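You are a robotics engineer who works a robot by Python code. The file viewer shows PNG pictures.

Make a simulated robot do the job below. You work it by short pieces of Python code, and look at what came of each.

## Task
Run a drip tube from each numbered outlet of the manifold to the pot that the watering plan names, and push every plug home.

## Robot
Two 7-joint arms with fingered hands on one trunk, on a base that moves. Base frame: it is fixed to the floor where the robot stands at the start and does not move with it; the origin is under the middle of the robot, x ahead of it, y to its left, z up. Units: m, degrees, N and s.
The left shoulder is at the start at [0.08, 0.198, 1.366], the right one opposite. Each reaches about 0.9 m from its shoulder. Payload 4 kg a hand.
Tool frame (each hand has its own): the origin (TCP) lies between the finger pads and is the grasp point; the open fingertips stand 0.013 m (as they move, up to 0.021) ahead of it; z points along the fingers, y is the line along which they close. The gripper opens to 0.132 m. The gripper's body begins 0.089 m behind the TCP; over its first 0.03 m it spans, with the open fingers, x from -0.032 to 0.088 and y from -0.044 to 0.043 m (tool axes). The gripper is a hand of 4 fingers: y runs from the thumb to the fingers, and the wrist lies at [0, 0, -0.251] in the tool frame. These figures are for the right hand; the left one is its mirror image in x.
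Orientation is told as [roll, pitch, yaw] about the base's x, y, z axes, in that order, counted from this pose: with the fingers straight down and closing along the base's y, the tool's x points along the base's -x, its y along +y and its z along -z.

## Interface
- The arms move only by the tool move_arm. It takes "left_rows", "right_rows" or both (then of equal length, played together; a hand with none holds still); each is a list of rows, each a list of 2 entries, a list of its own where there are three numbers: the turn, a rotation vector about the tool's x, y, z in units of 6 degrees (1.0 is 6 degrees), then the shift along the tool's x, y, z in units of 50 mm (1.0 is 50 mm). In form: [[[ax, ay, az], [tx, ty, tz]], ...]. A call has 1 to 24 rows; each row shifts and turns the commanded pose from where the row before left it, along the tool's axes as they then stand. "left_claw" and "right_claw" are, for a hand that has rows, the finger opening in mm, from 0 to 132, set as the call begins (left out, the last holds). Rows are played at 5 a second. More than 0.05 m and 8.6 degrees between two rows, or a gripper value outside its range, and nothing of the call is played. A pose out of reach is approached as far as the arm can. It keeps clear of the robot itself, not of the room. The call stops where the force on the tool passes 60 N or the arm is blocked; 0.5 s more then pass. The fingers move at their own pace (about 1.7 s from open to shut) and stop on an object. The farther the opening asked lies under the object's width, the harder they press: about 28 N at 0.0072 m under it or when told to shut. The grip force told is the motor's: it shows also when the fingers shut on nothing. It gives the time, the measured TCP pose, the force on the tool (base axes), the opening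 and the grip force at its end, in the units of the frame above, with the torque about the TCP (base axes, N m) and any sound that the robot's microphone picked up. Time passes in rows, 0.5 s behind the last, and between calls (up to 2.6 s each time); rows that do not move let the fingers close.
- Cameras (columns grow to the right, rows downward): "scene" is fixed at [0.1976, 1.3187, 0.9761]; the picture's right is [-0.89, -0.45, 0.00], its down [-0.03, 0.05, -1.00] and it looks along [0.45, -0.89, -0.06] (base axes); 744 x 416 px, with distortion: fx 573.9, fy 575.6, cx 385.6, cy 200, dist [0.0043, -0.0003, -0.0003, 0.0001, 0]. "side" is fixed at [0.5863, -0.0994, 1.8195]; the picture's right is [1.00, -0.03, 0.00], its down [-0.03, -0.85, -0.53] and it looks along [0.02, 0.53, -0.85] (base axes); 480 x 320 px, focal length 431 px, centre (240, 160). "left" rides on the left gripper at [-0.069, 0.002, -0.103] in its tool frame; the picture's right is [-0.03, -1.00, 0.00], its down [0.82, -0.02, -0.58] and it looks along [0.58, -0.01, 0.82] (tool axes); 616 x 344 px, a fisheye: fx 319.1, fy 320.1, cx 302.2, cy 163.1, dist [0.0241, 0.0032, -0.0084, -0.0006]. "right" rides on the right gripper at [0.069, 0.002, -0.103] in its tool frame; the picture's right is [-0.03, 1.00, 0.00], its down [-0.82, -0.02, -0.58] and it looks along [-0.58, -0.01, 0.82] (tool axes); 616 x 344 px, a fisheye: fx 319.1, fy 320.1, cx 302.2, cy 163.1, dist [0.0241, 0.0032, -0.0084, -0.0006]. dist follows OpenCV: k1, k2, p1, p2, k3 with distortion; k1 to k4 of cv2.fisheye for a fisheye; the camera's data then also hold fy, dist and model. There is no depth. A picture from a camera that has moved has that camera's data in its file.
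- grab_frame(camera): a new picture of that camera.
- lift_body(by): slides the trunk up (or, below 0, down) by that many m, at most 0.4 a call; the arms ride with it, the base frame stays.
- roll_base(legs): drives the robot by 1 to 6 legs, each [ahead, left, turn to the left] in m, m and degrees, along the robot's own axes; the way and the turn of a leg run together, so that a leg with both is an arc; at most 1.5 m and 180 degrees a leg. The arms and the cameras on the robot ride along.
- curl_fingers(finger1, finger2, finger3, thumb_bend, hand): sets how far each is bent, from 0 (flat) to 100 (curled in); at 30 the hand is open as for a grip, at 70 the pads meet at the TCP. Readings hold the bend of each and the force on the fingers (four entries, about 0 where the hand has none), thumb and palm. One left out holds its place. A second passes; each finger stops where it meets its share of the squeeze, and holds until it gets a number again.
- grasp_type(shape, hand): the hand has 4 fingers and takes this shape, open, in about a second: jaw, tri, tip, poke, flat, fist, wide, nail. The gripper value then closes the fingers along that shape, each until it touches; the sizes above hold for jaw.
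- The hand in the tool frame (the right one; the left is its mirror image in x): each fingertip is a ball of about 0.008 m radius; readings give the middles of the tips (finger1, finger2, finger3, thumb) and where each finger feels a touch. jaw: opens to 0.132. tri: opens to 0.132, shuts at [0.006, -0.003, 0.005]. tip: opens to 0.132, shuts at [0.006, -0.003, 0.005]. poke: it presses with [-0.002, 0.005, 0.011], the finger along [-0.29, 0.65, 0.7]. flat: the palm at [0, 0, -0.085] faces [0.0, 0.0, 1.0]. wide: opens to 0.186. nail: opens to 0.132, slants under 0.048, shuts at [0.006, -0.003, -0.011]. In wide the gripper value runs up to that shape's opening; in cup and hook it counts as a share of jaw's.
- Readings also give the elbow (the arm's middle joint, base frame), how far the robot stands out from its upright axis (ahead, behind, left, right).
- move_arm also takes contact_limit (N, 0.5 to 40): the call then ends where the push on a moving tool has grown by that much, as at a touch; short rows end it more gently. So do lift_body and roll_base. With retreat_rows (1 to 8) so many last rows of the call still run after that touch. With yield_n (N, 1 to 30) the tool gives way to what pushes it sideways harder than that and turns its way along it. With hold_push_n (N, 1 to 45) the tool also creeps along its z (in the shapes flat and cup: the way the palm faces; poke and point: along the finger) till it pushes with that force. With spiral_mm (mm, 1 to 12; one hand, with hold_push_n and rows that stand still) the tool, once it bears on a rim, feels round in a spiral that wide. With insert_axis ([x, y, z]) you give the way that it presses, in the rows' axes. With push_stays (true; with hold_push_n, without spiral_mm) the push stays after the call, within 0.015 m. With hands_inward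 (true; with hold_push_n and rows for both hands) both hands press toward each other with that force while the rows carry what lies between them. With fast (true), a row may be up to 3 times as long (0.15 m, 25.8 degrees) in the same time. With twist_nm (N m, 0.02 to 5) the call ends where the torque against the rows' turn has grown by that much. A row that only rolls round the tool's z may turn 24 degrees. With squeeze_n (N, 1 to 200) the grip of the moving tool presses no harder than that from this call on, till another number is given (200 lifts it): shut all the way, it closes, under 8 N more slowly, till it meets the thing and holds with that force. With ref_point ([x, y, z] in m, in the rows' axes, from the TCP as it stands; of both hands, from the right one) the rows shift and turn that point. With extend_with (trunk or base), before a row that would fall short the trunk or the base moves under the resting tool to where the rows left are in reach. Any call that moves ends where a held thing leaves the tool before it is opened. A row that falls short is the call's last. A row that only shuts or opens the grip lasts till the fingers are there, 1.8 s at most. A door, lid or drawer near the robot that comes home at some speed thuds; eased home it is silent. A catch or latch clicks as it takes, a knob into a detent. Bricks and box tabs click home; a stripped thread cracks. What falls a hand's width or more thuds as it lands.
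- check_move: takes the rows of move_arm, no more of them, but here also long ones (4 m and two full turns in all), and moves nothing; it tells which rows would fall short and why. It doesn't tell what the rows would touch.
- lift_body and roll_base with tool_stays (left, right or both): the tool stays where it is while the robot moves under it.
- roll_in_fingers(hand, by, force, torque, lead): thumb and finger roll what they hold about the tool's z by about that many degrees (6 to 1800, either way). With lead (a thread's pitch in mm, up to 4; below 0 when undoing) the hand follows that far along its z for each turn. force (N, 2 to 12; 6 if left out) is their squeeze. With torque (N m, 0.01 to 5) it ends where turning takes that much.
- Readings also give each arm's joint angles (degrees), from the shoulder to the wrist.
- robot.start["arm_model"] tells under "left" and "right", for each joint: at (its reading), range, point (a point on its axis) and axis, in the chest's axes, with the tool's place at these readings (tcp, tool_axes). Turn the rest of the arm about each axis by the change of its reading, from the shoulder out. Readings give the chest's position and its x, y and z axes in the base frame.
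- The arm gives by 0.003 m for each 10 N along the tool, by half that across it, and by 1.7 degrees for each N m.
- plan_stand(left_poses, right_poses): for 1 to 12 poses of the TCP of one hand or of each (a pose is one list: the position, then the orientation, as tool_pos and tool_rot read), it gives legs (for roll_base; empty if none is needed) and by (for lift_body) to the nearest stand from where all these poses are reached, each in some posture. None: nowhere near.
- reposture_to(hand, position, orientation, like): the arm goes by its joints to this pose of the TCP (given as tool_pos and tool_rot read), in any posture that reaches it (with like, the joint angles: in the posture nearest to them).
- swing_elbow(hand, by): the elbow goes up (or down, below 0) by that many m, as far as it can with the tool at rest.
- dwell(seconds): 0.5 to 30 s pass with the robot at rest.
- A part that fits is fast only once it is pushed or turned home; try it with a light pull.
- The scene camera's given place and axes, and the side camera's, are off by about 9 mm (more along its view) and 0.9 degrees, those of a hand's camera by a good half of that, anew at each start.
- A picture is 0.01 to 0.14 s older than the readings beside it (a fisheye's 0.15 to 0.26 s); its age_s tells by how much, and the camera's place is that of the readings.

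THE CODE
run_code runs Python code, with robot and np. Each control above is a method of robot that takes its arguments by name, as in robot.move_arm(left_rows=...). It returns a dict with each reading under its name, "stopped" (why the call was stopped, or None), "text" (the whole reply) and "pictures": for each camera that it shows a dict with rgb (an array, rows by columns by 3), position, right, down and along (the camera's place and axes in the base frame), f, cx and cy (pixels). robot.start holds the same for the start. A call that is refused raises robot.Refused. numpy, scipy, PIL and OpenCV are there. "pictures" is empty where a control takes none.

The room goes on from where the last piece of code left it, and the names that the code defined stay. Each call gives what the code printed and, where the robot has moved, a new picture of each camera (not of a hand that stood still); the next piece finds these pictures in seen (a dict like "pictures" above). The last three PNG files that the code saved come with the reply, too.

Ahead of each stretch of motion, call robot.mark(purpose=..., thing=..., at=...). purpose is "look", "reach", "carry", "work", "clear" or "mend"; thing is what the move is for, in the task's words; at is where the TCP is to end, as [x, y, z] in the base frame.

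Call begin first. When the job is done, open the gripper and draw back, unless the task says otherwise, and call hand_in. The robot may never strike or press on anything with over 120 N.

Request:
begin()

```text
The code runs in /workdir/runs/start0.
clock: 0.0
left_tool_pos: [0.3008, 0.4371, 1.0061]
left_tool_rot: [0.0, 0.0, 0.0]
left_contact_force: [0.5, -0.7, 0.2]
left_wrist_torque: [0.0, -0.01, 0.03]
left_width: 0.1317
left_grasp_force: 0.0
left_shape: jaw
left_bend: [30.0, 30.0, 30.0, 30.0]
left_finger forces: [0.1, 0.0, 0.1, 0.0, 0.1, 0.1]
left_fingertips: [[-0.0184, 0.0743, 0.0049], [0.0181, 0.0744, 0.0047], [0.0181, -0.0746, 0.0055], [-0.0175, -0.0733, 0.0051]]
left_joint angles: [47.7, -40.4, 86.1, 72.4, 105.9, 163.9, 148.2]
left_elbow: [0.1041, 0.2251, 1.1453]
right_tool_pos: [0.5761, -0.3235, 0.9508]
right_tool_rot: [-0.1, 0.0, 0.0]
right_contact_force: [1.5, -0.6, -0.4]
right_wrist_torque: [-0.03, -0.01, -0.01]
right_width: 0.1322
right_grasp_force: 0.0
right_shape: jaw
right_bend: [30.0, 30.0, 30.0, 30.0]
right_finger forces: [0.0, 0.1, 0.0, 0.0, 0.0, 0.0]
right_fingertips: [[0.0171, 0.0741, 0.0049], [-0.0183, 0.0739, 0.0051], [-0.0179, -0.0745, 0.0052], [0.018, -0.0738, 0.0047]]
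right_joint angles: [14.4, 31.1, 6.3, 77.1, 116.3, 152.3, 11.9]
right_elbow: [0.2903, -0.2507, 1.1088]
trunk travel left (down, up): [-0.775, 0.065]
robot x, y, heading: [0.0019, -0.005, 0.0]
stands out: [0.63, 0.275, 0.519, 0.407]
chest position: [0.0023, 0.0001, 1.3641]
chest axes: [[1.0, 0.0, -0.002], [0.0, 1.0, 0.0], [0.002, 0.0, 1.0]]
at 0 s; pictures: scene, right, left, side
```

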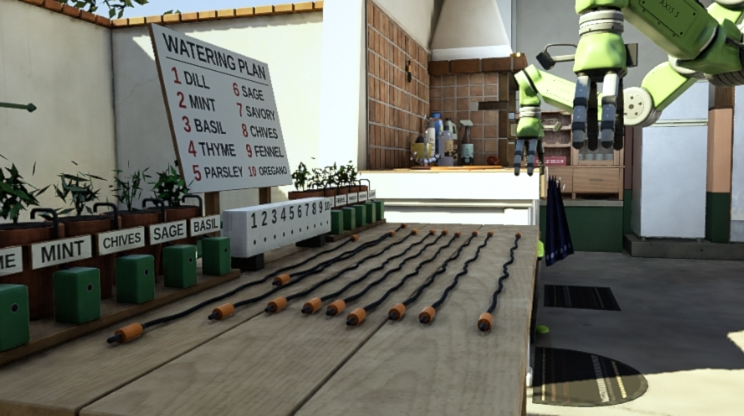

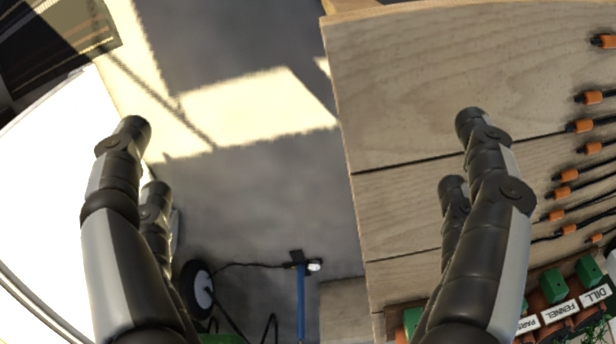

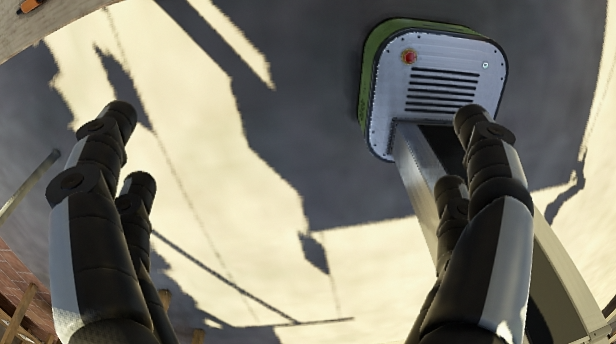

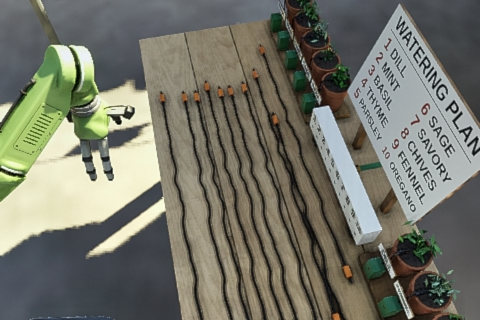

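```python
from PIL import Image
import cv2
S=robot.start
print(S.keys())
for k,v in S['pictures'].items():
    print(k,{a:(b if a!='rgb' else b.shape) for a,b in v.items()})
print(S['arm_model'])
def save(name,rgb,box=None,s=3):
    im=Image.fromarray(rgb)
    if box: im=im.crop(box)
    im=im.resize((int(im.width*s),int(im.height*s)),Image.BICUBIC)
    im.save(name)
P=S['pictures']
save('a.png',P['scene']['rgb'],(0,0,560,416),2.8)
save('b.png',P['side']['rgb'],None,3.2)
save('c.png',P['right']['rgb'],None,2.5)
```

```text
dict_keys(['stopped', 'text', 'clock', 'left_tool_pos', 'left_tool_rot', 'left_contact_force', 'left_wrist_torque', 'left_width', 'left_grasp_force', 'left_shape', 'left_bend', 'left_finger forces', 'left_fingertips', 'left_joint angles', 'left_elbow', 'right_tool_pos', 'right_tool_rot', 'right_contact_force', 'right_wrist_torque', 'right_width', 'right_grasp_force', 'right_shape', 'right_bend', 'right_finger forces', 'right_fingertips', 'right_joint angles', 'right_elbow', 'trunk travel left (down, up)', 'robot x, y, heading', 'stands out', 'chest position', 'chest axes', 'pictures', 'arm_model'])
scene {'position': array([0.1976, 1.3187, 0.9761]), 'right': array([-0.8907, -0.4546,  0.    ]), 'down': array([-0.0272,  0.0532, -0.9982]), 'along': array([ 0.4538, -0.8891, -0.0598]), 'f': 573.9, 'cx': 385.6, 'cy': 200.0, 'fy': 575.6, 'dist': array([ 0.0043, -0.0003, -0.0003,  0.0001,  0.    ]), 'model': 'radial', 'age_s': 0.086, 'rgb': (416, 744, 3)}
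right {'position': array([ 0.5062, -0.3219,  1.0551]), 'right': array([0.0246, 0.9997, 0.0012]), 'down': array([ 0.8166, -0.0208,  0.5769]), 'along': array([ 0.5767, -0.0132, -0.8168]), 'f': 319.1, 'cx': 302.2, 'cy': 163.1, 'fy': 320.1, 'dist': array([ 0.0241,  0.0032, -0.0084, -0.0006]), 'model': 'fisheye', 'age_s': 0.221, 'rgb': (344, 616, 3)}
left {'position': array([0.3685, 0.4379, 1.1093]), 'right': array([ 2.430e-02, -9.997e-01, -1.000e-04]), 'down': array([-0.816 , -0.0199,  0.5777]), 'along': array([-0.5775, -0.0139, -0.8163]), 'f': 319.1, 'cx': 302.2, 'cy': 163.1, 'fy': 320.1, 'dist': array([ 0.0241,  0.0032, -0.0084, -0.0006]), 'model': 'fisheye', 'age_s': 0.198, 'rgb': (344, 616, 3)}
side {'position': array([ 0.5863, -0.0994,  1.8195]), 'right': array([ 0.9995, -0.0305,  0.    ]), 'down': array([-0.026 , -0.8494, -0.5272]), 'along': array([ 0.0161,  0.5269, -0.8498]), 'f': 430.7, 'cx': 240.0, 'cy': 160.0, 'age_s': 0.098, 'rgb': (320, 480, 3)}
{'left': {'at': [47.68, -40.41, 86.14, 72.36, 105.89, 163.85, 148.18], 'range': [[-107.0, 107.0], [-66.0, 124.0], [-26.0, 95.0], [2.0, 147.0], [-164.0, 164.0], [-164.0, 164.0], [-172.0, 172.0]], 'point': [[0.0771, 0.1975, 0.1003], [0.0773, 0.1975, 0.0003], [0.0042, 0.117, -0.1277], [0.1023, 0.2245, -0.219], [0.1717, 0.3007, -0.2046], [0.2947, 0.4361, -0.1067], [0.295, 0.4361, -0.1767]], 'axis': [[-0.002, 0.0, 1.0], [0.7394, -0.6733, 0.0015], [0.7394, -0.6733, 0.0015], [0.7394, -0.6733, 0.0015], [-0.593, -0.6522, -0.4721], [-0.7374, -0.4566, 0.4977], [-0.0033, -0.0002, 1.0]], 'slides': [False, False, False, False, False, False, False], 'tcp': [0.2956, 0.4361, -0.358], 'tool_axes': [[-1.0, -0.0001, -0.0033], [-0.0001, 1.0, 0.0002], [0.0033, 0.0002, -1.0]]}, 'right': {'at': [14.36, 31.08, 6.35, 77.07, 116.28, 152.28, 11.91],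 'range': [[-107.0, 107.0], [-66.0, 124.0], [-26.0, 95.0], [2.0, 147.0], [-164.0, 164.0], [-164.0, 164.0], [-172.0, 172.0]], 'point': [[0.0771, -0.1976, 0.1003], [0.0773, -0.1976, 0.0003], [0.1615, -0.2191, -0.1434], [0.2883, -0.2515, -0.2546], [0.3889, -0.2772, -0.2467], [0.5716, -0.324, -0.1603], [0.5718, -0.324, -0.2303]], 'axis': [[0.002, 0.0, -1.0], [-0.2479, -0.9688, -0.0005], [-0.2479, -0.9688, -0.0005], [-0.2479, -0.9688, -0.0005], [0.8808, -0.2256, 0.4164], [0.8489, 0.1788, -0.4975], [0.0032, 0.0001, -1.0]], 'slides': [False, False, False, False, False, False, False], 'tcp': [0.5724, -0.324, -0.4117], 'tool_axes': [[-1.0, 0.0, -0.0031], [0.0, 1.0, 0.0001], [0.0032, 0.0001, -1.0]]}}
at 0 s; pictures: a.png, b.png, c.png
```

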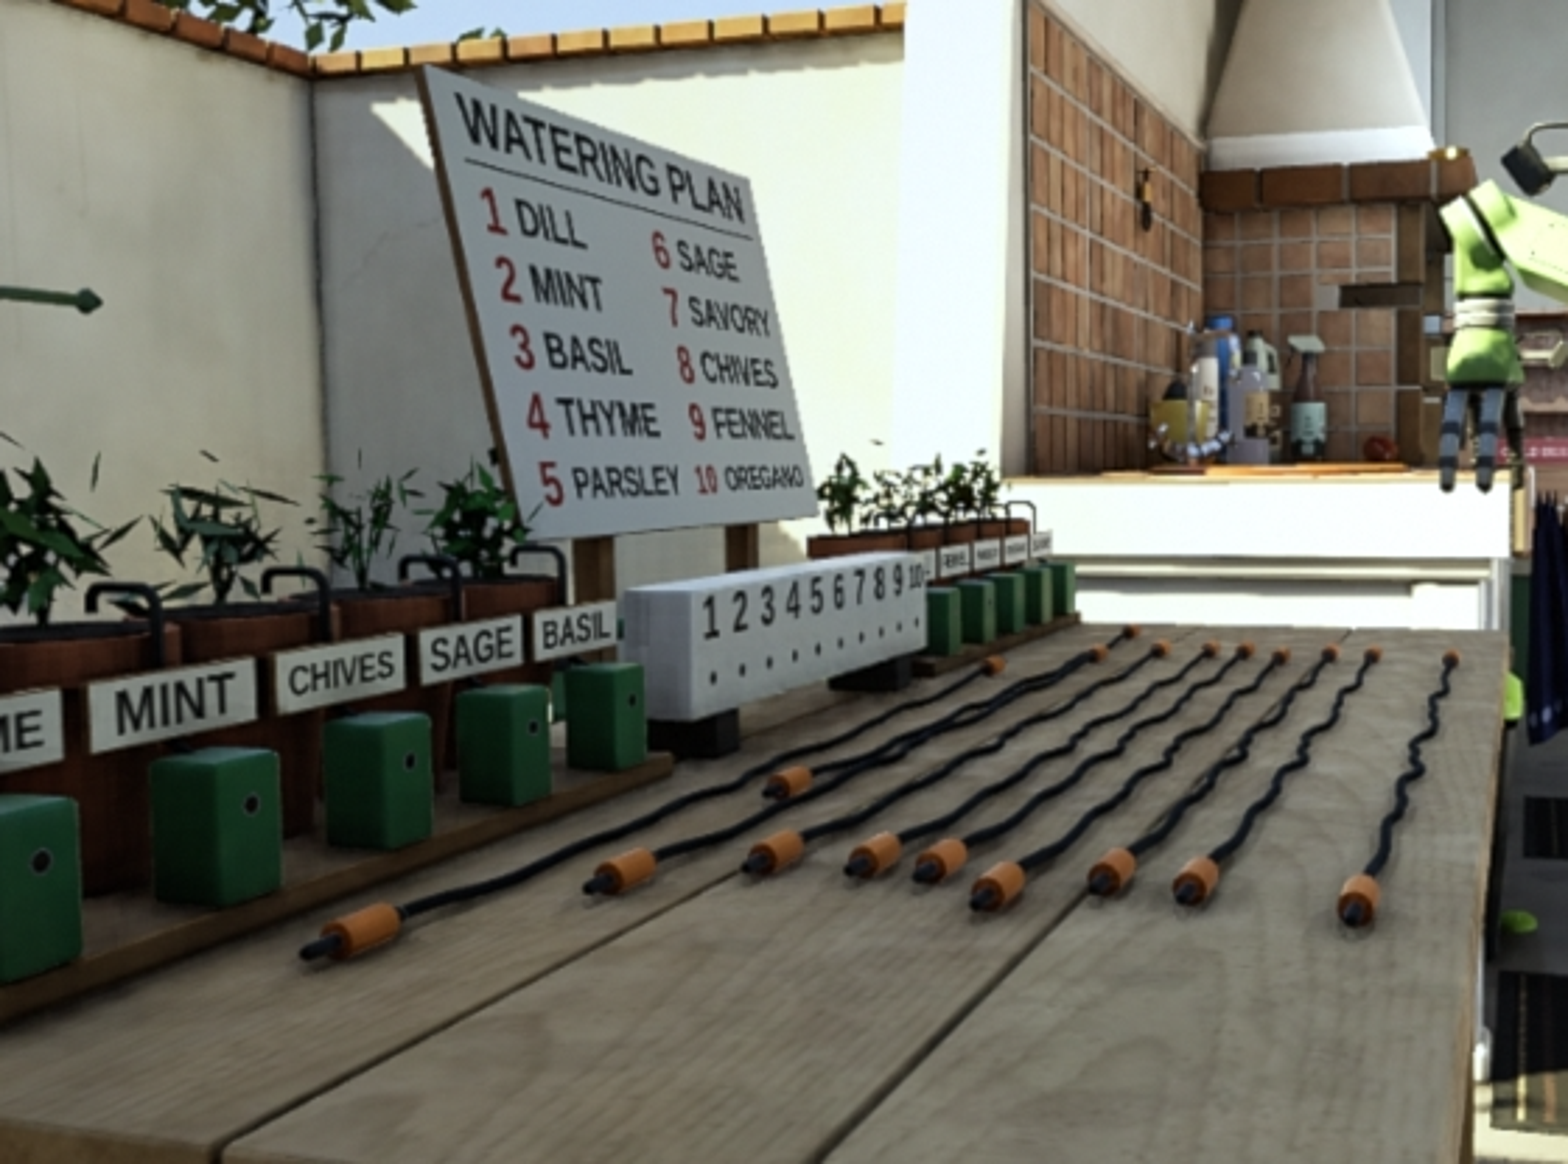

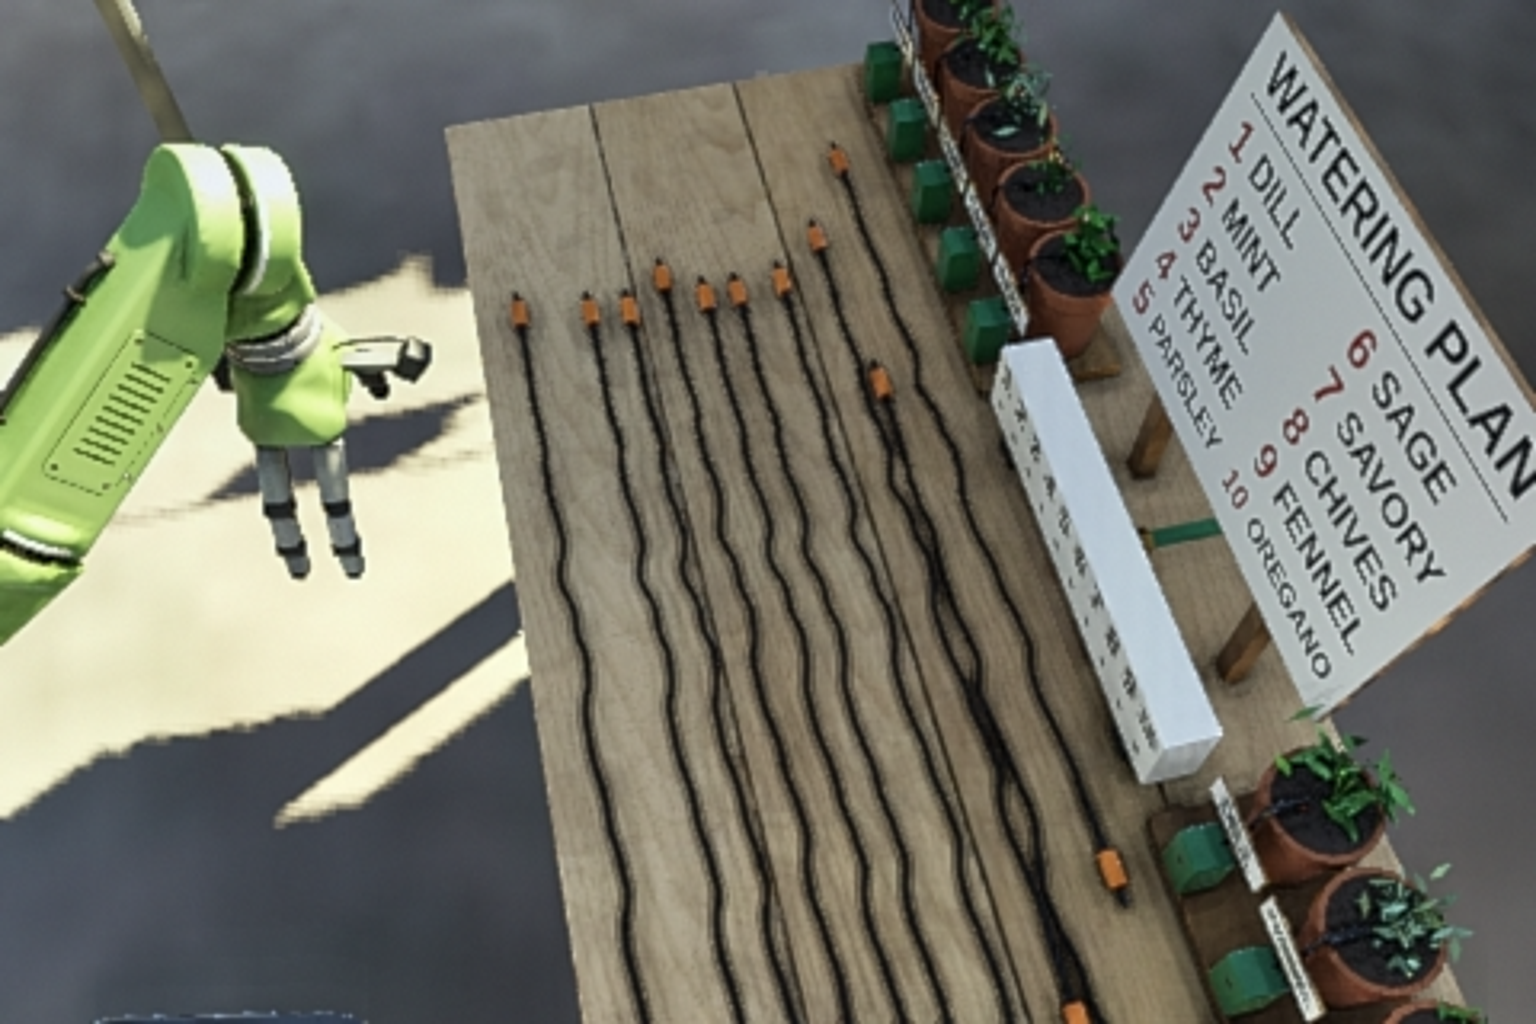

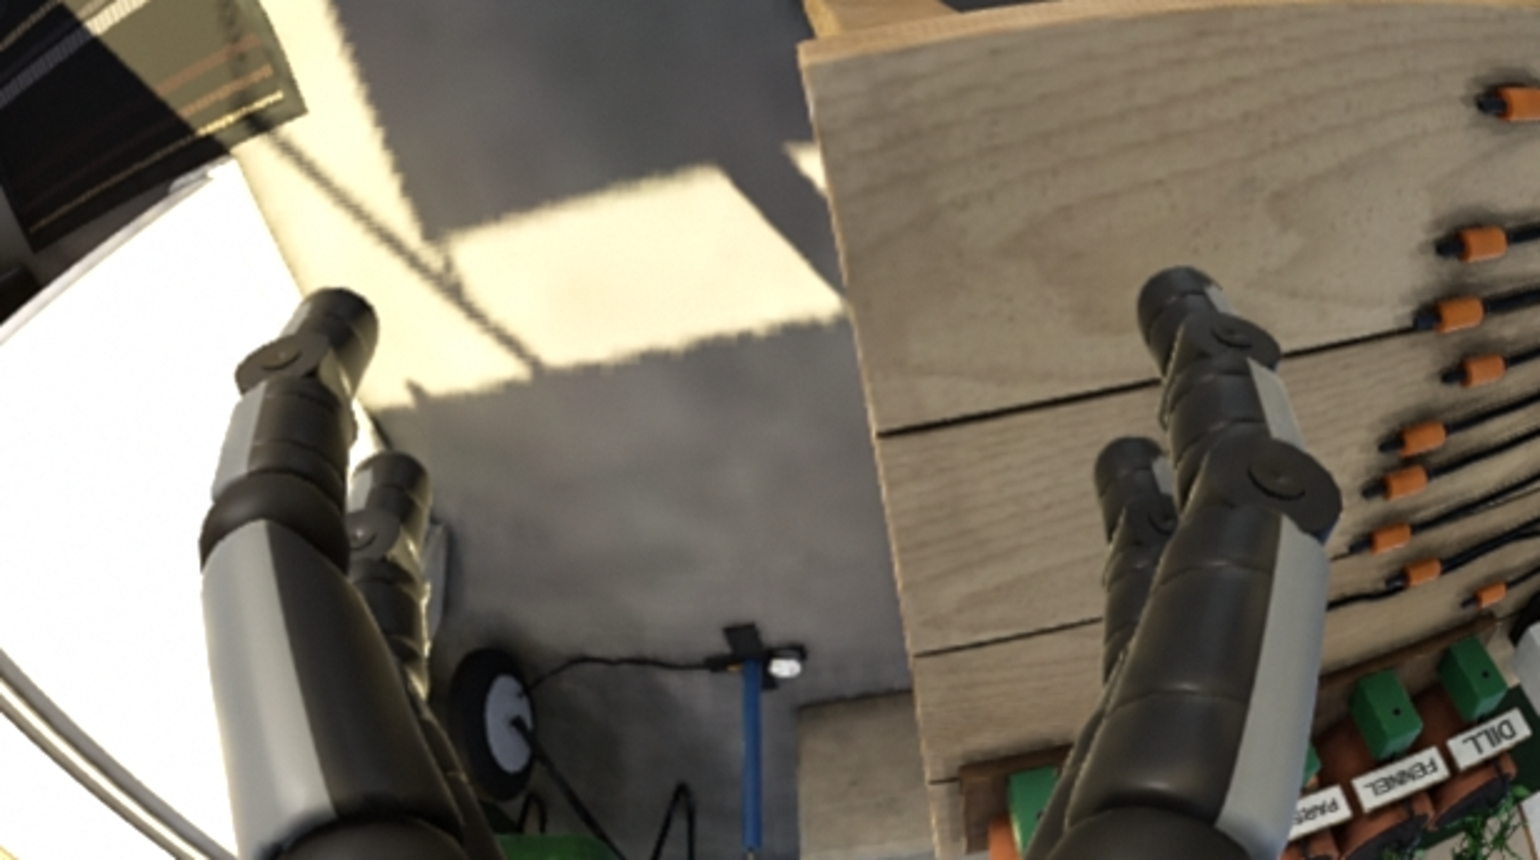

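```python
import time
from scipy.spatial.transform import Rotation as Rot
np.set_printoptions(precision=4,suppress=True,linewidth=160)
def camR(c): return np.array([c['right'],c['down'],c['along']],float)
def Kmat(c): return np.array([[c['f'],0,c['cx']],[0,c.get('fy',c['f']),c['cy']],[0,0,1.]])
def undist(c,uv):
    uv=np.array(uv,float).reshape(-1,1,2)
    m=c.get('model')
    if m=='fisheye': n=cv2.fisheye.undistortPoints(uv,Kmat(c),np.array(c['dist'],float))
    elif m=='radial': n=cv2.undistortPoints(uv,Kmat(c),np.array(c['dist'],float))
    else: n=cv2.undistortPoints(uv,Kmat(c),np.zeros(5))
    n=n.reshape(-1,2)
    return np.c_[n,np.ones(len(n))]
def ray(c,uv):
    d=undist(c,uv)@camR(c)
    d/=np.linalg.norm(d,axis=1,keepdims=True)
    return d if np.ndim(uv)>1 else d[0]
def proj(c,X):
    X=np.array(X,float); one=X.ndim==1
    p=(X.reshape(-1,3)-c['position'])@camR(c).T
    m=c.get('model')
    if m=='fisheye':
        r=np.hypot(p[:,0],p[:,1]); th=np.arctan2(r,p[:,2]); k=c['dist']
        thd=th*(1+k[0]*th**2+k[1]*th**4+k[2]*th**6+k[3]*th**8)
        s=thd/np.maximum(r,1e-12); x=p[:,0]*s; y=p[:,1]*s
    else:
        x=p[:,0]/p[:,2]; y=p[:,1]/p[:,2]
        if m=='radial':
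            k=c['dist']; r2=x*x+y*y; f=1+k[0]*r2+k[1]*r2**2+k[4]*r2**3
            x,y=x*f+2*k[2]*x*y+k[3]*(r2+2*x*x), y*f+k[2]*(r2+2*y*y)+2*k[3]*x*y
    uv=np.c_[c['f']*x+c['cx'],c.get('fy',c['f'])*y+c['cy']]
    return uv[0] if one else uv
def tri(obs):
    A=np.zeros((3,3));b=np.zeros(3)
    for c,uv in obs:
        d=ray(c,uv); M=np.eye(3)-np.outer(d,d); A+=M; b+=M@c['position']
    X=np.linalg.solve(A,b)
    return X,[np.round(proj(c,X)-uv,1) for c,uv in obs]
def onz(c,uv,z):
    d=ray(c,uv); t=(z-c['position'][2])/d[...,2]
    return c['position']+d*np.expand_dims(t,-1)
def grab(cam,n=1):
    ims=[]
    for i in range(n):
        r=robot.grab_frame(camera=cam); c=r['pictures'][cam]; ims.append(c['rgb'].astype(float))
    c=dict(c); c['rgb']=np.clip(np.mean(ims,0),0,255).astype(np.uint8)
    return c
t=time.time()
C0={k:grab(k,4) for k in ['scene','side','right','left']}
print(time.time()-t)
r=robot.grab_frame(camera='side'); print(r['text']); print(r.keys())
from PIL import ImageDraw
def zoom(name,c,box,s,pts=None,grid=True,gamma=1.0):
    rgb=c['rgb'] if isinstance(c,dict) else c
    if gamma!=1: rgb=(255*(rgb/255.)**gamma).astype(np.uint8)
    im=Image.fromarray(rgb).crop(box); im=im.resize((int(im.width*s),int(im.height*s)),Image.BICUBIC)
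    d=ImageDraw.Draw(im)
    if grid:
        st=10 if s>=5 else (20 if s>=3 else 50)
        for x in range((box[0]//st+1)*st,box[2],st):
            X=(x+.5-box[0])*s; d.line([X,0,X,8],fill='yellow'); d.text((X+2,8),str(x),fill='yellow')
        for y in range((box[1]//st+1)*st,box[3],st):
            Y=(y+.5-box[1])*s; d.line([0,Y,8,Y],fill='yellow'); d.text((10,Y-5),str(y),fill='yellow')
    if pts is not None:
        for p in np.array(pts).reshape(-1,2):
            X=(p[0]+.5-box[0])*s;Y=(p[1]+.5-box[1])*s
            d.line([X-5,Y,X+5,Y],fill='cyan');d.line([X,Y-5,X,Y+5],fill='cyan')
    if name: im.save(name)
    return im
zoom('a.png',C0['scene'],(0,190,260,370),6,gamma=.7)
zoom('b.png',C0['scene'],(200,170,400,290),7,gamma=.8)
zoom('c.png',C0['side'],(240,80,440,320),5,gamma=.8)
```

```text
12.604706048965454
taken
dict_keys(['stopped', 'text', 'taken', 'pictures'])
at 0 s; pictures: a.png, b.png, c.png
```

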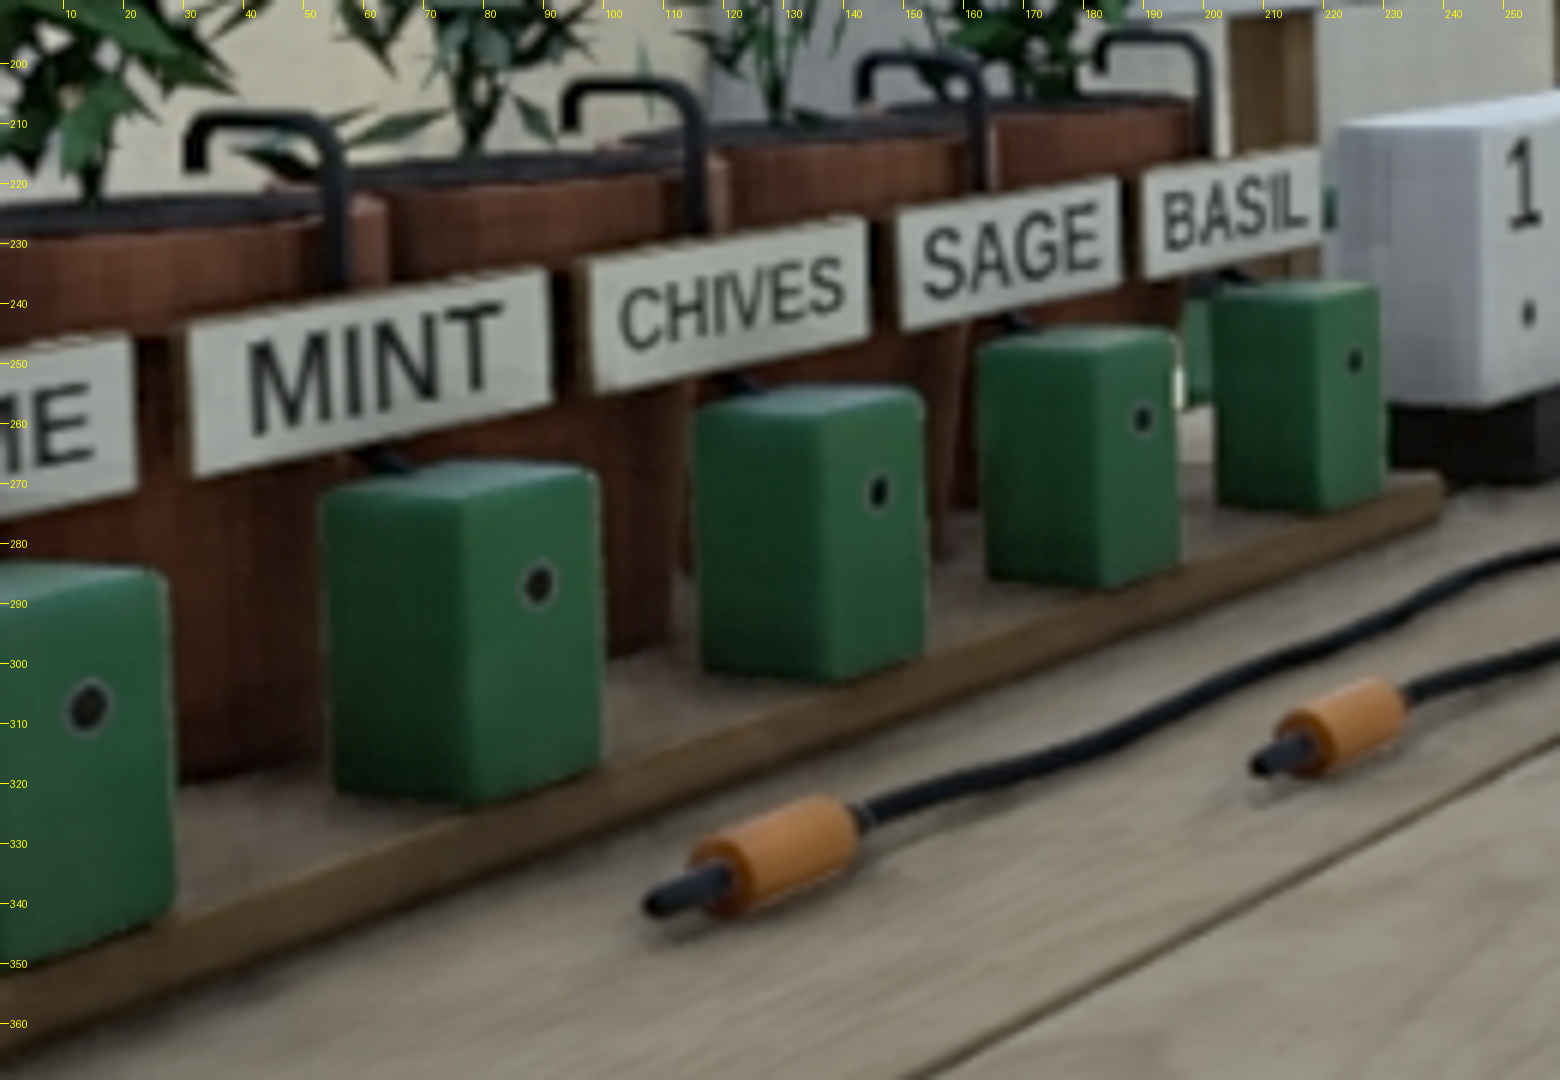

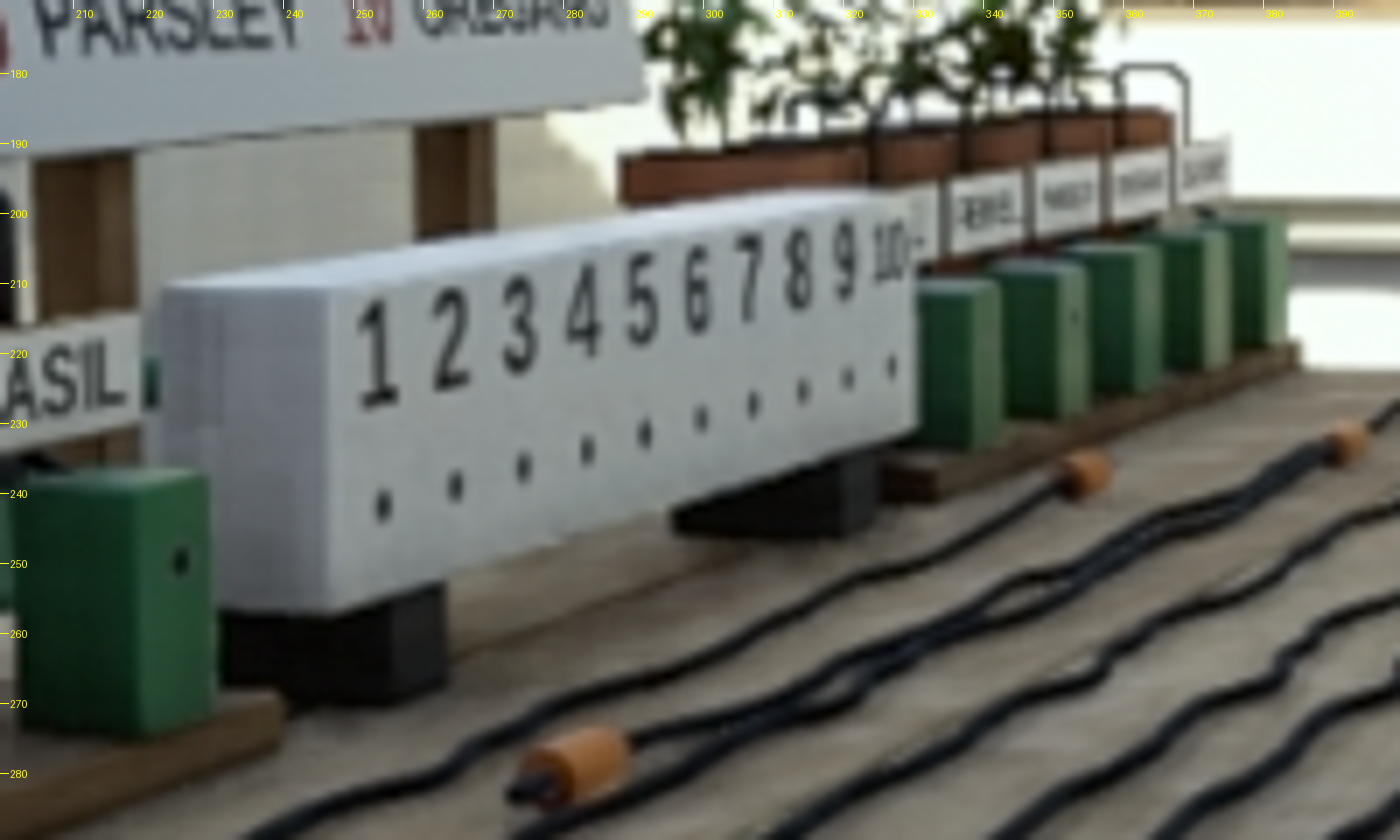

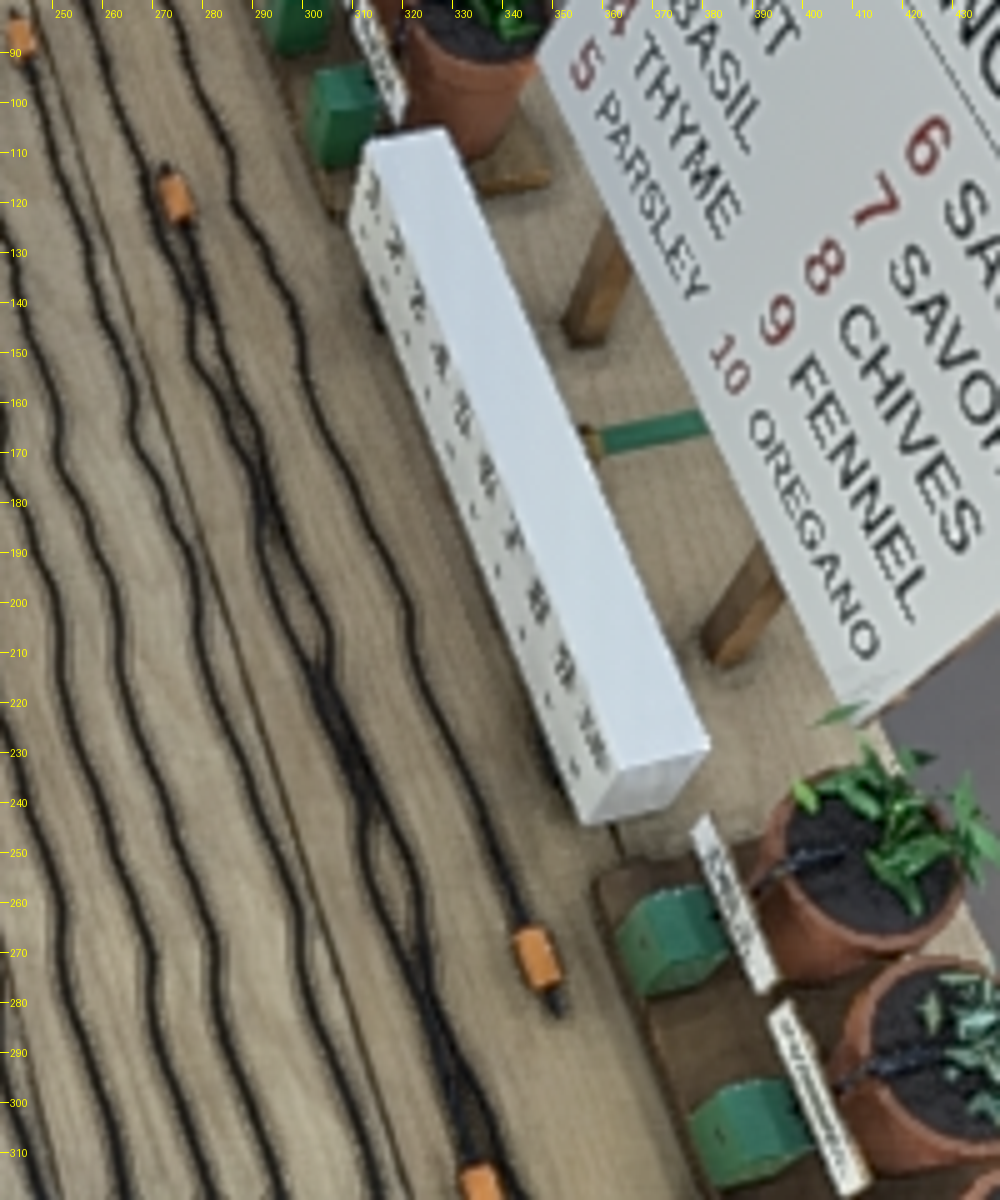

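```python
from scipy import ndimage as ndi
def orange(c,minpx=6,box=None):
    rgb=c['rgb']; hsv=cv2.cvtColor(rgb,cv2.COLOR_RGB2HSV).astype(int)
    m=(hsv[...,0]>=7)&(hsv[...,0]<=19)&(hsv[...,1]>135)&(hsv[...,2]>85)
    if box is not None:
        mm=np.zeros_like(m); mm[box[1]:box[3],box[0]:box[2]]=1; m&=mm
    lab,n=ndi.label(m); out=[]
    for i in range(1,n+1):
        ys,xs=np.nonzero(lab==i)
        if len(xs)>=minpx: out.append((round(xs.mean(),1),round(ys.mean(),1),len(xs)))
    return out
print(orange(C0['scene'],6,(90,222,560,350)))
print(orange(C0['side'],8,(140,30,360,320)))
print(orange(C0['right'],8,(520,0,616,260)))
print(orange(C0['left'],8,(0,0,100,50)))
zoom('a.png',C0['scene'],(320,210,560,350),6,gamma=.8)
zoom('b.png',C0['right'],(380,0,616,344),4,gamma=.8)
zoom('c.png',C0['side'],(130,0,370,140),6,gamma=.8)
```

```text
[(np.float64(355.9), np.float64(236.8), 11), (np.float64(284.7), np.float64(277.8), 45), (np.float64(279.9), np.float64(301.8), 73), (np.float64(315.6), np.float64(303.2), 64), (np.float64(339.1), np.float64(305.3), 70), (np.float64(226.2), np.float64(308.8), 96), (np.float64(400.0), np.float64(308.6), 51), (np.float64(429.9), np.float64(311.9), 41), (np.float64(360.2), np.float64(314.2), 74), (np.float64(487.7), np.float64(318.4), 30), (np.float64(132.0), np.float64(329.5), 162)]
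[(np.float64(261.5), np.float64(49.8), 22), (np.float64(254.3), np.float64(74.2), 18), (np.float64(206.4), np.float64(86.7), 27), (np.float64(243.6), np.float64(87.3), 22), (np.float64(229.8), np.float64(90.8), 25), (np.float64(220.0), np.float64(92.0), 28), (np.float64(338.5), np.float64(96.5), 62), (np.float64(161.7), np.float64(97.2), 22), (np.float64(183.9), np.float64(97.0), 22), (np.float64(196.0), np.float64(96.7), 24), (np.float64(274.9), np.float64(119.3), 35), (np.float64(347.0), np.float64(271.0), 68), (np.float64(335.7), np.float64(316.5), 44)]
[(np.float64(608.4), np.float64(40.6), 171), (np.float64(593.3), np.float64(96.6), 170), (np.float64(584.0), np.float64(125.0), 165), (np.float64(593.6), np.float64(147.1), 127), (np.float64(568.7), np.float64(174.8), 151), (np.float64(562.2), np.float64(192.4), 126), (np.float64(556.0), np.float64(214.9), 103), (np.float64(569.1), np.float64(228.4), 79), (np.float64(596.5), np.float64(236.9), 52)]
[(np.float64(28.7), np.float64(4.8), 135)]
at 0 s; pictures: a.png, b.png, c.png
```

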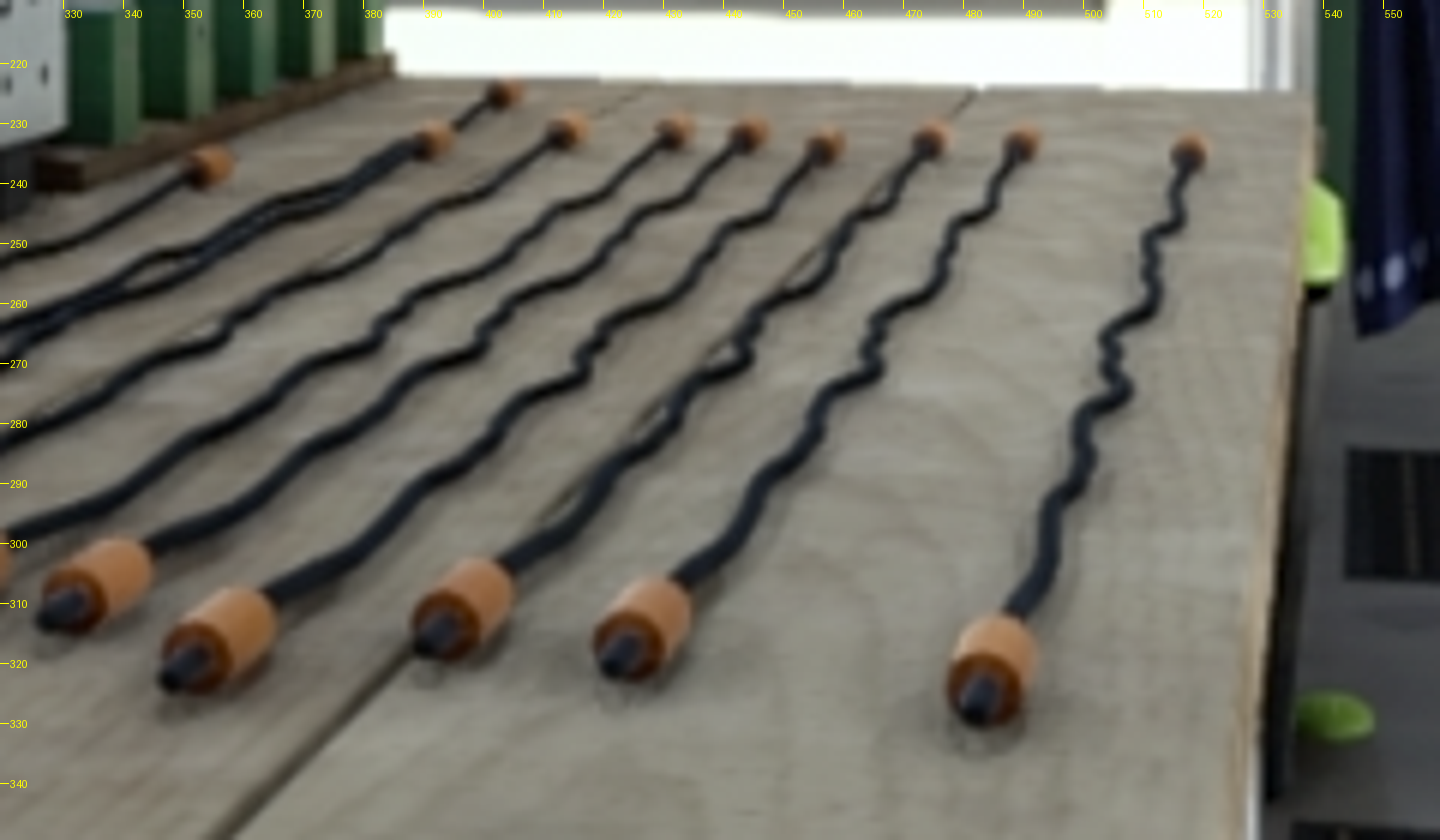

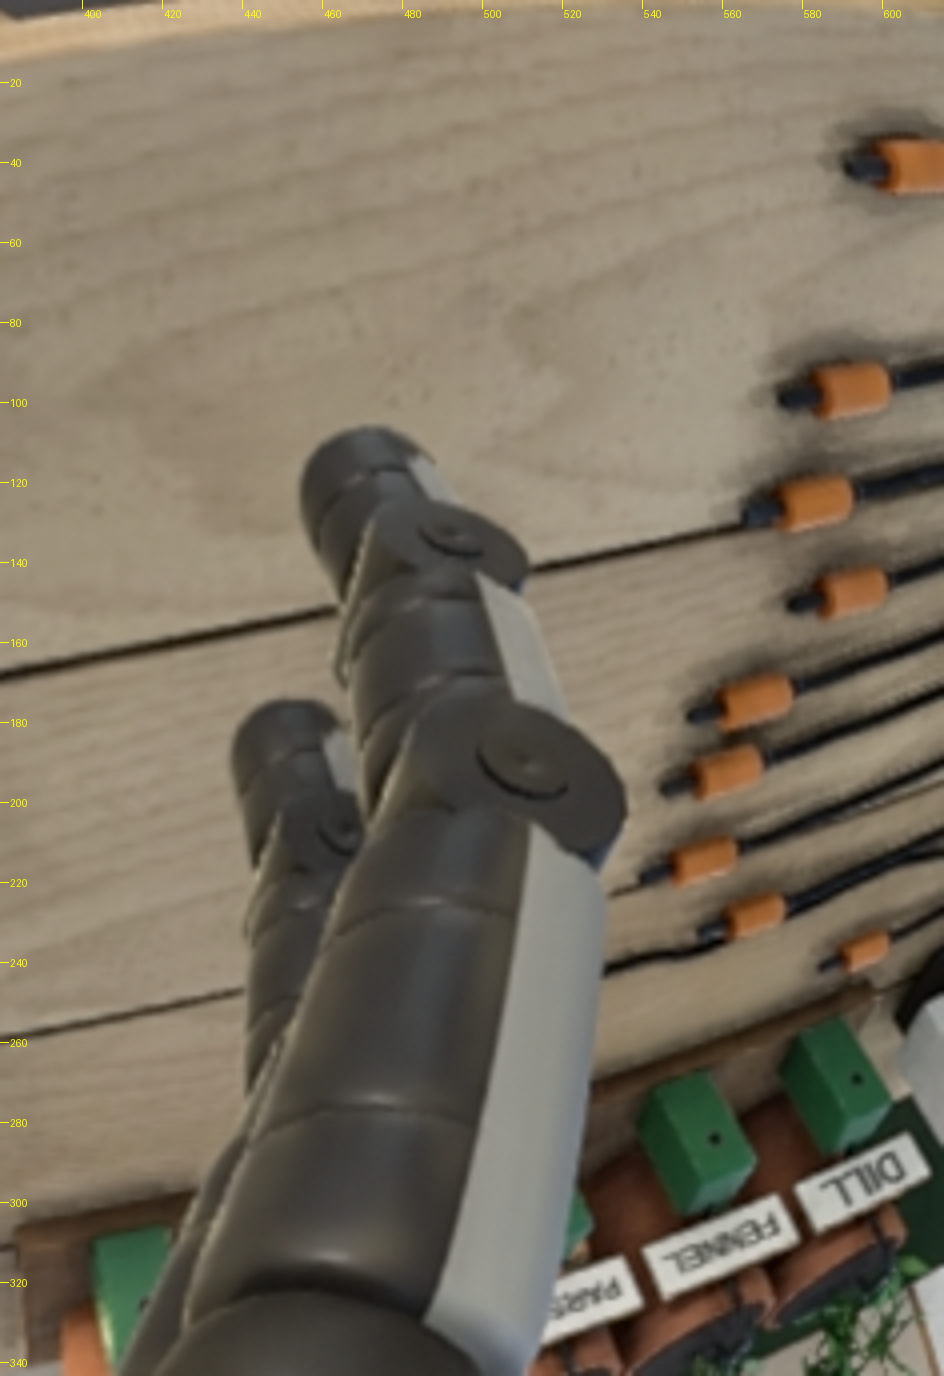

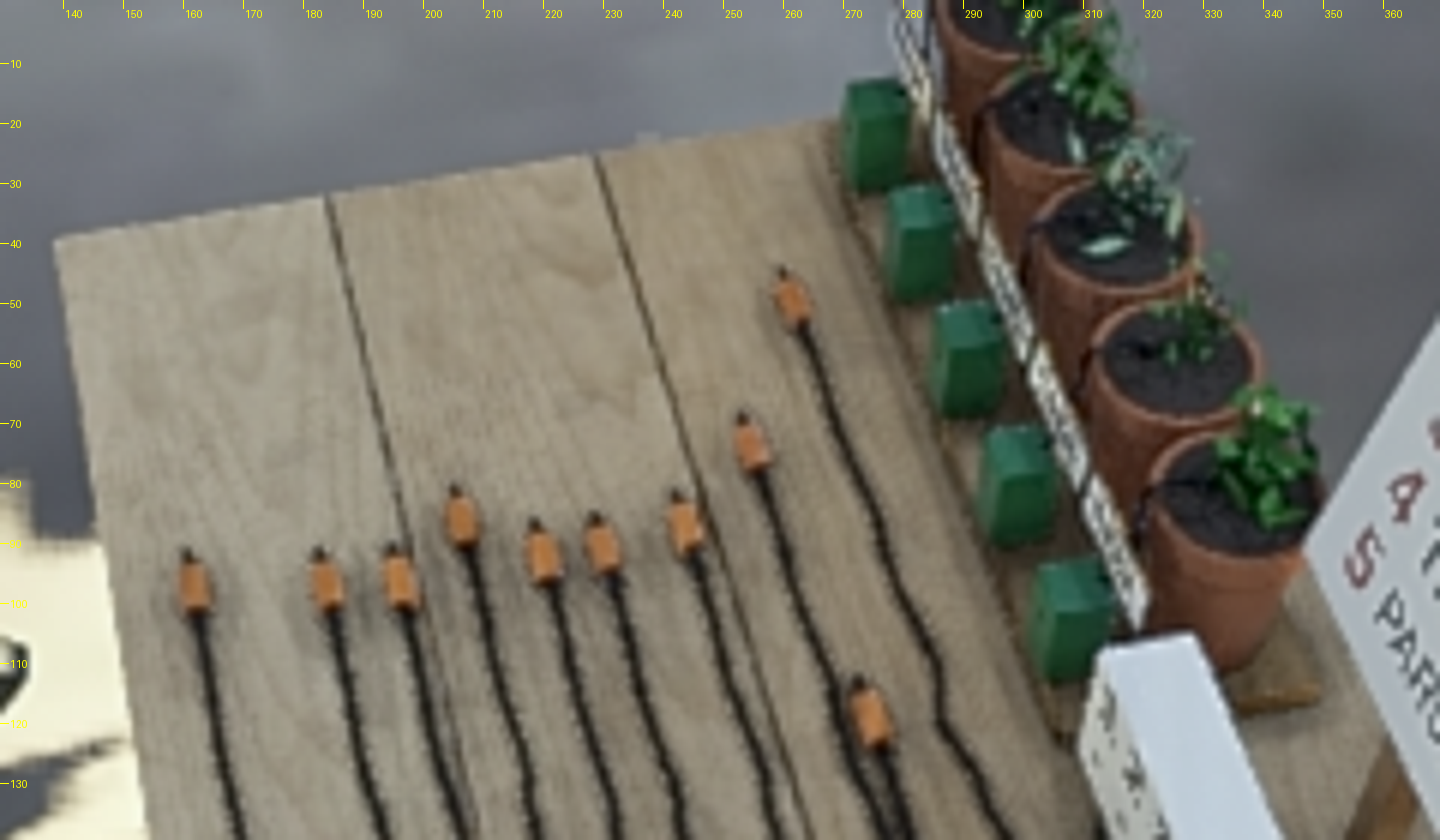

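```python
sc,sd,rc,lc=C0['scene'],C0['side'],C0['right'],C0['left']
Lsc=[(484.8,321),(426.7,314.3),(396.8,311),(356,316),(335.8,307),(312,305),(276.8,304),(223,310.5),(281.3,279.3),(128.5,332)]
Lsd=[(161.7,97.2),(183.9,97),(196,96.7),(206.4,86.7),(220,92),(229.8,90.8),(243.6,87.3),(254.3,74.2),(274.9,119.3),(261.5,49.8)]
for a,b in zip(Lsc,Lsd): print(tri([(sc,a),(sd,b)]))
Rsc=[(517.5,234.7),(489.7,233.3),(474.5,233),(457,233.8),(444.3,231.7),(432,231.3),(414,231.2),(391.8,232.8),(354.6,237)]
Rrc=[(608.4,40.6),(592.8,96.6),(583.5,125),(593,147.1),(568.4,174.8),(561.8,192.4),(556,214.9),(568.5,228.4),(596,236.9)]
print()
for a,b in zip(Rsc,Rrc): print(tri([(sc,a),(rc,b)]))
print(tri([(sc,Rsc[-1]),(rc,Rrc[-1]),(sd,(347,271))]),tri([(sc,Rsc[-1]),(sd,(347,271))]),tri([(rc,Rrc[-1]),(sd,(347,271))]))
Msc=[(254.3,241.8),(264.7,239),(274.3,236.2),(283.4,233.8),(291.6,231.6),(299.6,229.4),(307.1,227.4),(314.1,225.5),(320.6,223.7),(326.9,221.9)]
Msd=[(311.8,125.5),(316,136),(320.5,147),(324.8,158),(329.4,170),(334,182),(339,193.5),(344,206),(349,219.5),(354.2,233.3)]
print()
for a,b in zip(Msc,Msd): print(tri([(sc,a),(sd,b)]))
print('dill',tri([(rc,(593.6,269.3)),(sd,(367,267.5))]))
print('fennel',tri([(rc,(557.8,284.2)),(sd,(381.5,306.5))]),tri([(rc,(557.8,284.2)),(sc,(353,214.8))]))
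```

```text
(array([0.3742, 0.7518, 0.8162]), [array([-2.1, -0.2]), array([-0.7,  0.2])])
(array([0.4404, 0.7506, 0.8154]), [array([-2.6, -0.5]), array([-0.8,  0.4])])
(array([0.4768, 0.7506, 0.815 ]), [array([-2.6, -0.6]), array([-0.9,  0.5])])
(array([0.5076, 0.7889, 0.815 ]), [array([-3. , -0.9]), array([-0.9,  0.6])])
(array([0.5486, 0.7654, 0.8153]), [array([-3.3, -1.2]), array([-1.1,  0.8])])
(array([0.5787, 0.7693, 0.8152]), [array([-3.1, -1.2]), array([-1. ,  0.8])])
(array([0.6209, 0.7816, 0.8148]), [array([-3.4, -1.6]), array([-1.1,  1. ])])
(array([0.6563, 0.8335, 0.8151]), [array([-3.7, -1.9]), array([-1. ,  1.1])])
(array([0.7083, 0.6574, 0.8141]), [array([-2.4, -1.1]), array([-1. ,  0.9])])
(array([0.6843, 0.9374, 0.8149]), [array([-5.3, -3.2]), array([-1.1,  1.5])])

(array([ 0.5315, -0.0134,  0.8151]), [array([-0.4, -0.1]), array([-0.1, -1. ])])
(array([ 0.5969, -0.0116,  0.8146]), [array([0., 0.]), array([0., 0.])])
(array([ 0.6332, -0.0081,  0.8135]), [array([0.2, 0.2]), array([0.1, 0.4])])
(array([0.6635, 0.03  , 0.8134]), [array([0.4, 0.4]), array([0.2, 0.9])])
(array([0.705 , 0.0056, 0.8133]), [array([0.4, 0.5]), array([0.3, 1.2])])
(array([0.7349, 0.0114, 0.8129]), [array([0.5, 0.7]), array([0.4, 1.6])])
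(array([0.7771, 0.026 , 0.8124]), [array([0.5, 0.7]), array([0.4, 1.4])])
(array([0.8126, 0.0782, 0.8118]), [array([0.5, 0.8]), array([0.4, 1.4])])
(array([0.8535, 0.1869, 0.8106]), [array([0.6, 1.2]), array([0.5, 1.6])])
(array([0.8517, 0.1992, 0.8107]), [array([-1.5,  1.8]), array([ 4.9, -0. ]), array([1.3, 3.7])]) (array([0.8466, 0.2052, 0.8164]), [array([-0.9, -0.3]), array([-0.8,  0.5])]) (array([0.8589, 0.2082, 0.7988]), [array([ 2.5, -2.5]), array([2.6, 1.4])])

(array([0.8038, 0.6011, 0.8562]), [array([-2. , -1.1]), array([-0.9,  1. ])])
(array([0.8112, 0.5657, 0.8561]), [array([-1.8, -1. ]), array([-0.9,  0.9])])
(array([0.819 , 0.5298, 0.8562]), [array([-1.6, -0.8]), array([-0.8,  0.8])])
(array([0.8259, 0.4949, 0.8562]), [array([-1.5, -0.8]), array([-0.8,  0.8])])
(array([0.8337, 0.4589, 0.8556]), [array([-1.1, -0.5]), array([-0.7,  0.6])])
(array([0.8407, 0.4235, 0.8556]), [array([-0.9, -0.4]), array([-0.6,  0.5])])
(array([0.8477, 0.3896, 0.8561]), [array([-1.2, -0.6]), array([-0.8,  0.7])])
(array([0.8548, 0.3548, 0.8563]), [array([-1.1, -0.5]), array([-0.8,  0.7])])
(array([0.8619, 0.3191, 0.856 ]), [array([-0.8, -0.3]), array([-0.6,  0.5])])
(array([0.8688, 0.2835, 0.8562]), [array([-0.6, -0.2]), array([-0.5,  0.4])])
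dill (array([0.8969, 0.2004, 0.8415]), [array([ 3.5, -3.2]), array([3.6, 2.1])])
fennel (array([0.9123, 0.111 , 0.8422]), [array([ 4.2, -3.4]), array([3.8, 2.8])]) (array([0.911 , 0.0953, 0.8514]), [array([0.7, 2. ]), array([0.5, 1.4])])
at 0 s; pictures: none, as the robot has not moved
```

```python
robot.mark(purpose="reach",thing="drip tube plugs",at=[0.5761,-0.3235,0.9508])
r=robot.grasp_type(shape="tip",hand="right"); print(r['text'])
```

```text
clock: 0.9
left_tool_pos: [0.3006, 0.4371, 1.006]
left_tool_rot: [0.0, 0.1, 0.0]
left_contact_force: [-0.2, 0.0, 0.3]
left_wrist_torque: [-0.01, 0.0, 0.01]
left_width: 0.1317
left_grasp_force: 0.0
left_shape: jaw
left_bend: [30.0, 30.0, 30.0, 30.0]
left_finger forces: [0.0, 0.0, 0.0, 0.0, 0.1, 0.0]
left_fingertips: [[-0.0184, 0.0743, 0.0049], [0.0181, 0.0744, 0.0047], [0.0181, -0.0746, 0.0055], [-0.0175, -0.0733, 0.0051]]
left_joint angles: [47.7, -40.4, 86.2, 72.3, 105.8, 163.9, 148.1]
left_elbow: [0.1041, 0.2251, 1.1453]
right_tool_pos: [0.5762, -0.3234, 0.951]
right_tool_rot: [-0.1, 0.1, 0.0]
right_contact_force: [-0.2, 0.6, 0.1]
right_wrist_torque: [0.02, -0.01, 0.01]
right_width: 0.1322
right_grasp_force: 0.0
right_shape: tip
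right_bend: [30.0, 30.0, 30.0, 30.0]
right_finger forces: [0.0, 0.0, 0.0, 0.0, 0.0, 0.0]
right_fingertips: [[0.0171, 0.0741, 0.0049], [-0.0183, 0.0739, 0.0051], [-0.0179, -0.0745, 0.0052], [0.018, -0.0738, 0.0047]]
right_joint angles: [14.3, 31.1, 6.4, 77.0, 116.2, 152.4, 11.8]
right_elbow: [0.2898, -0.2518, 1.1104]
trunk travel left (down, up): [-0.775, 0.065]
robot x, y, heading: [0.0019, -0.005, 0.0]
stands out: [0.63, 0.275, 0.52, 0.407]
chest position: [0.0023, 0.0002, 1.3641]
chest axes: [[1.0, 0.0, -0.002], [0.0, 1.0, 0.0], [0.002, 0.0, 1.0]]
at 1 s; pictures: scene, side
```

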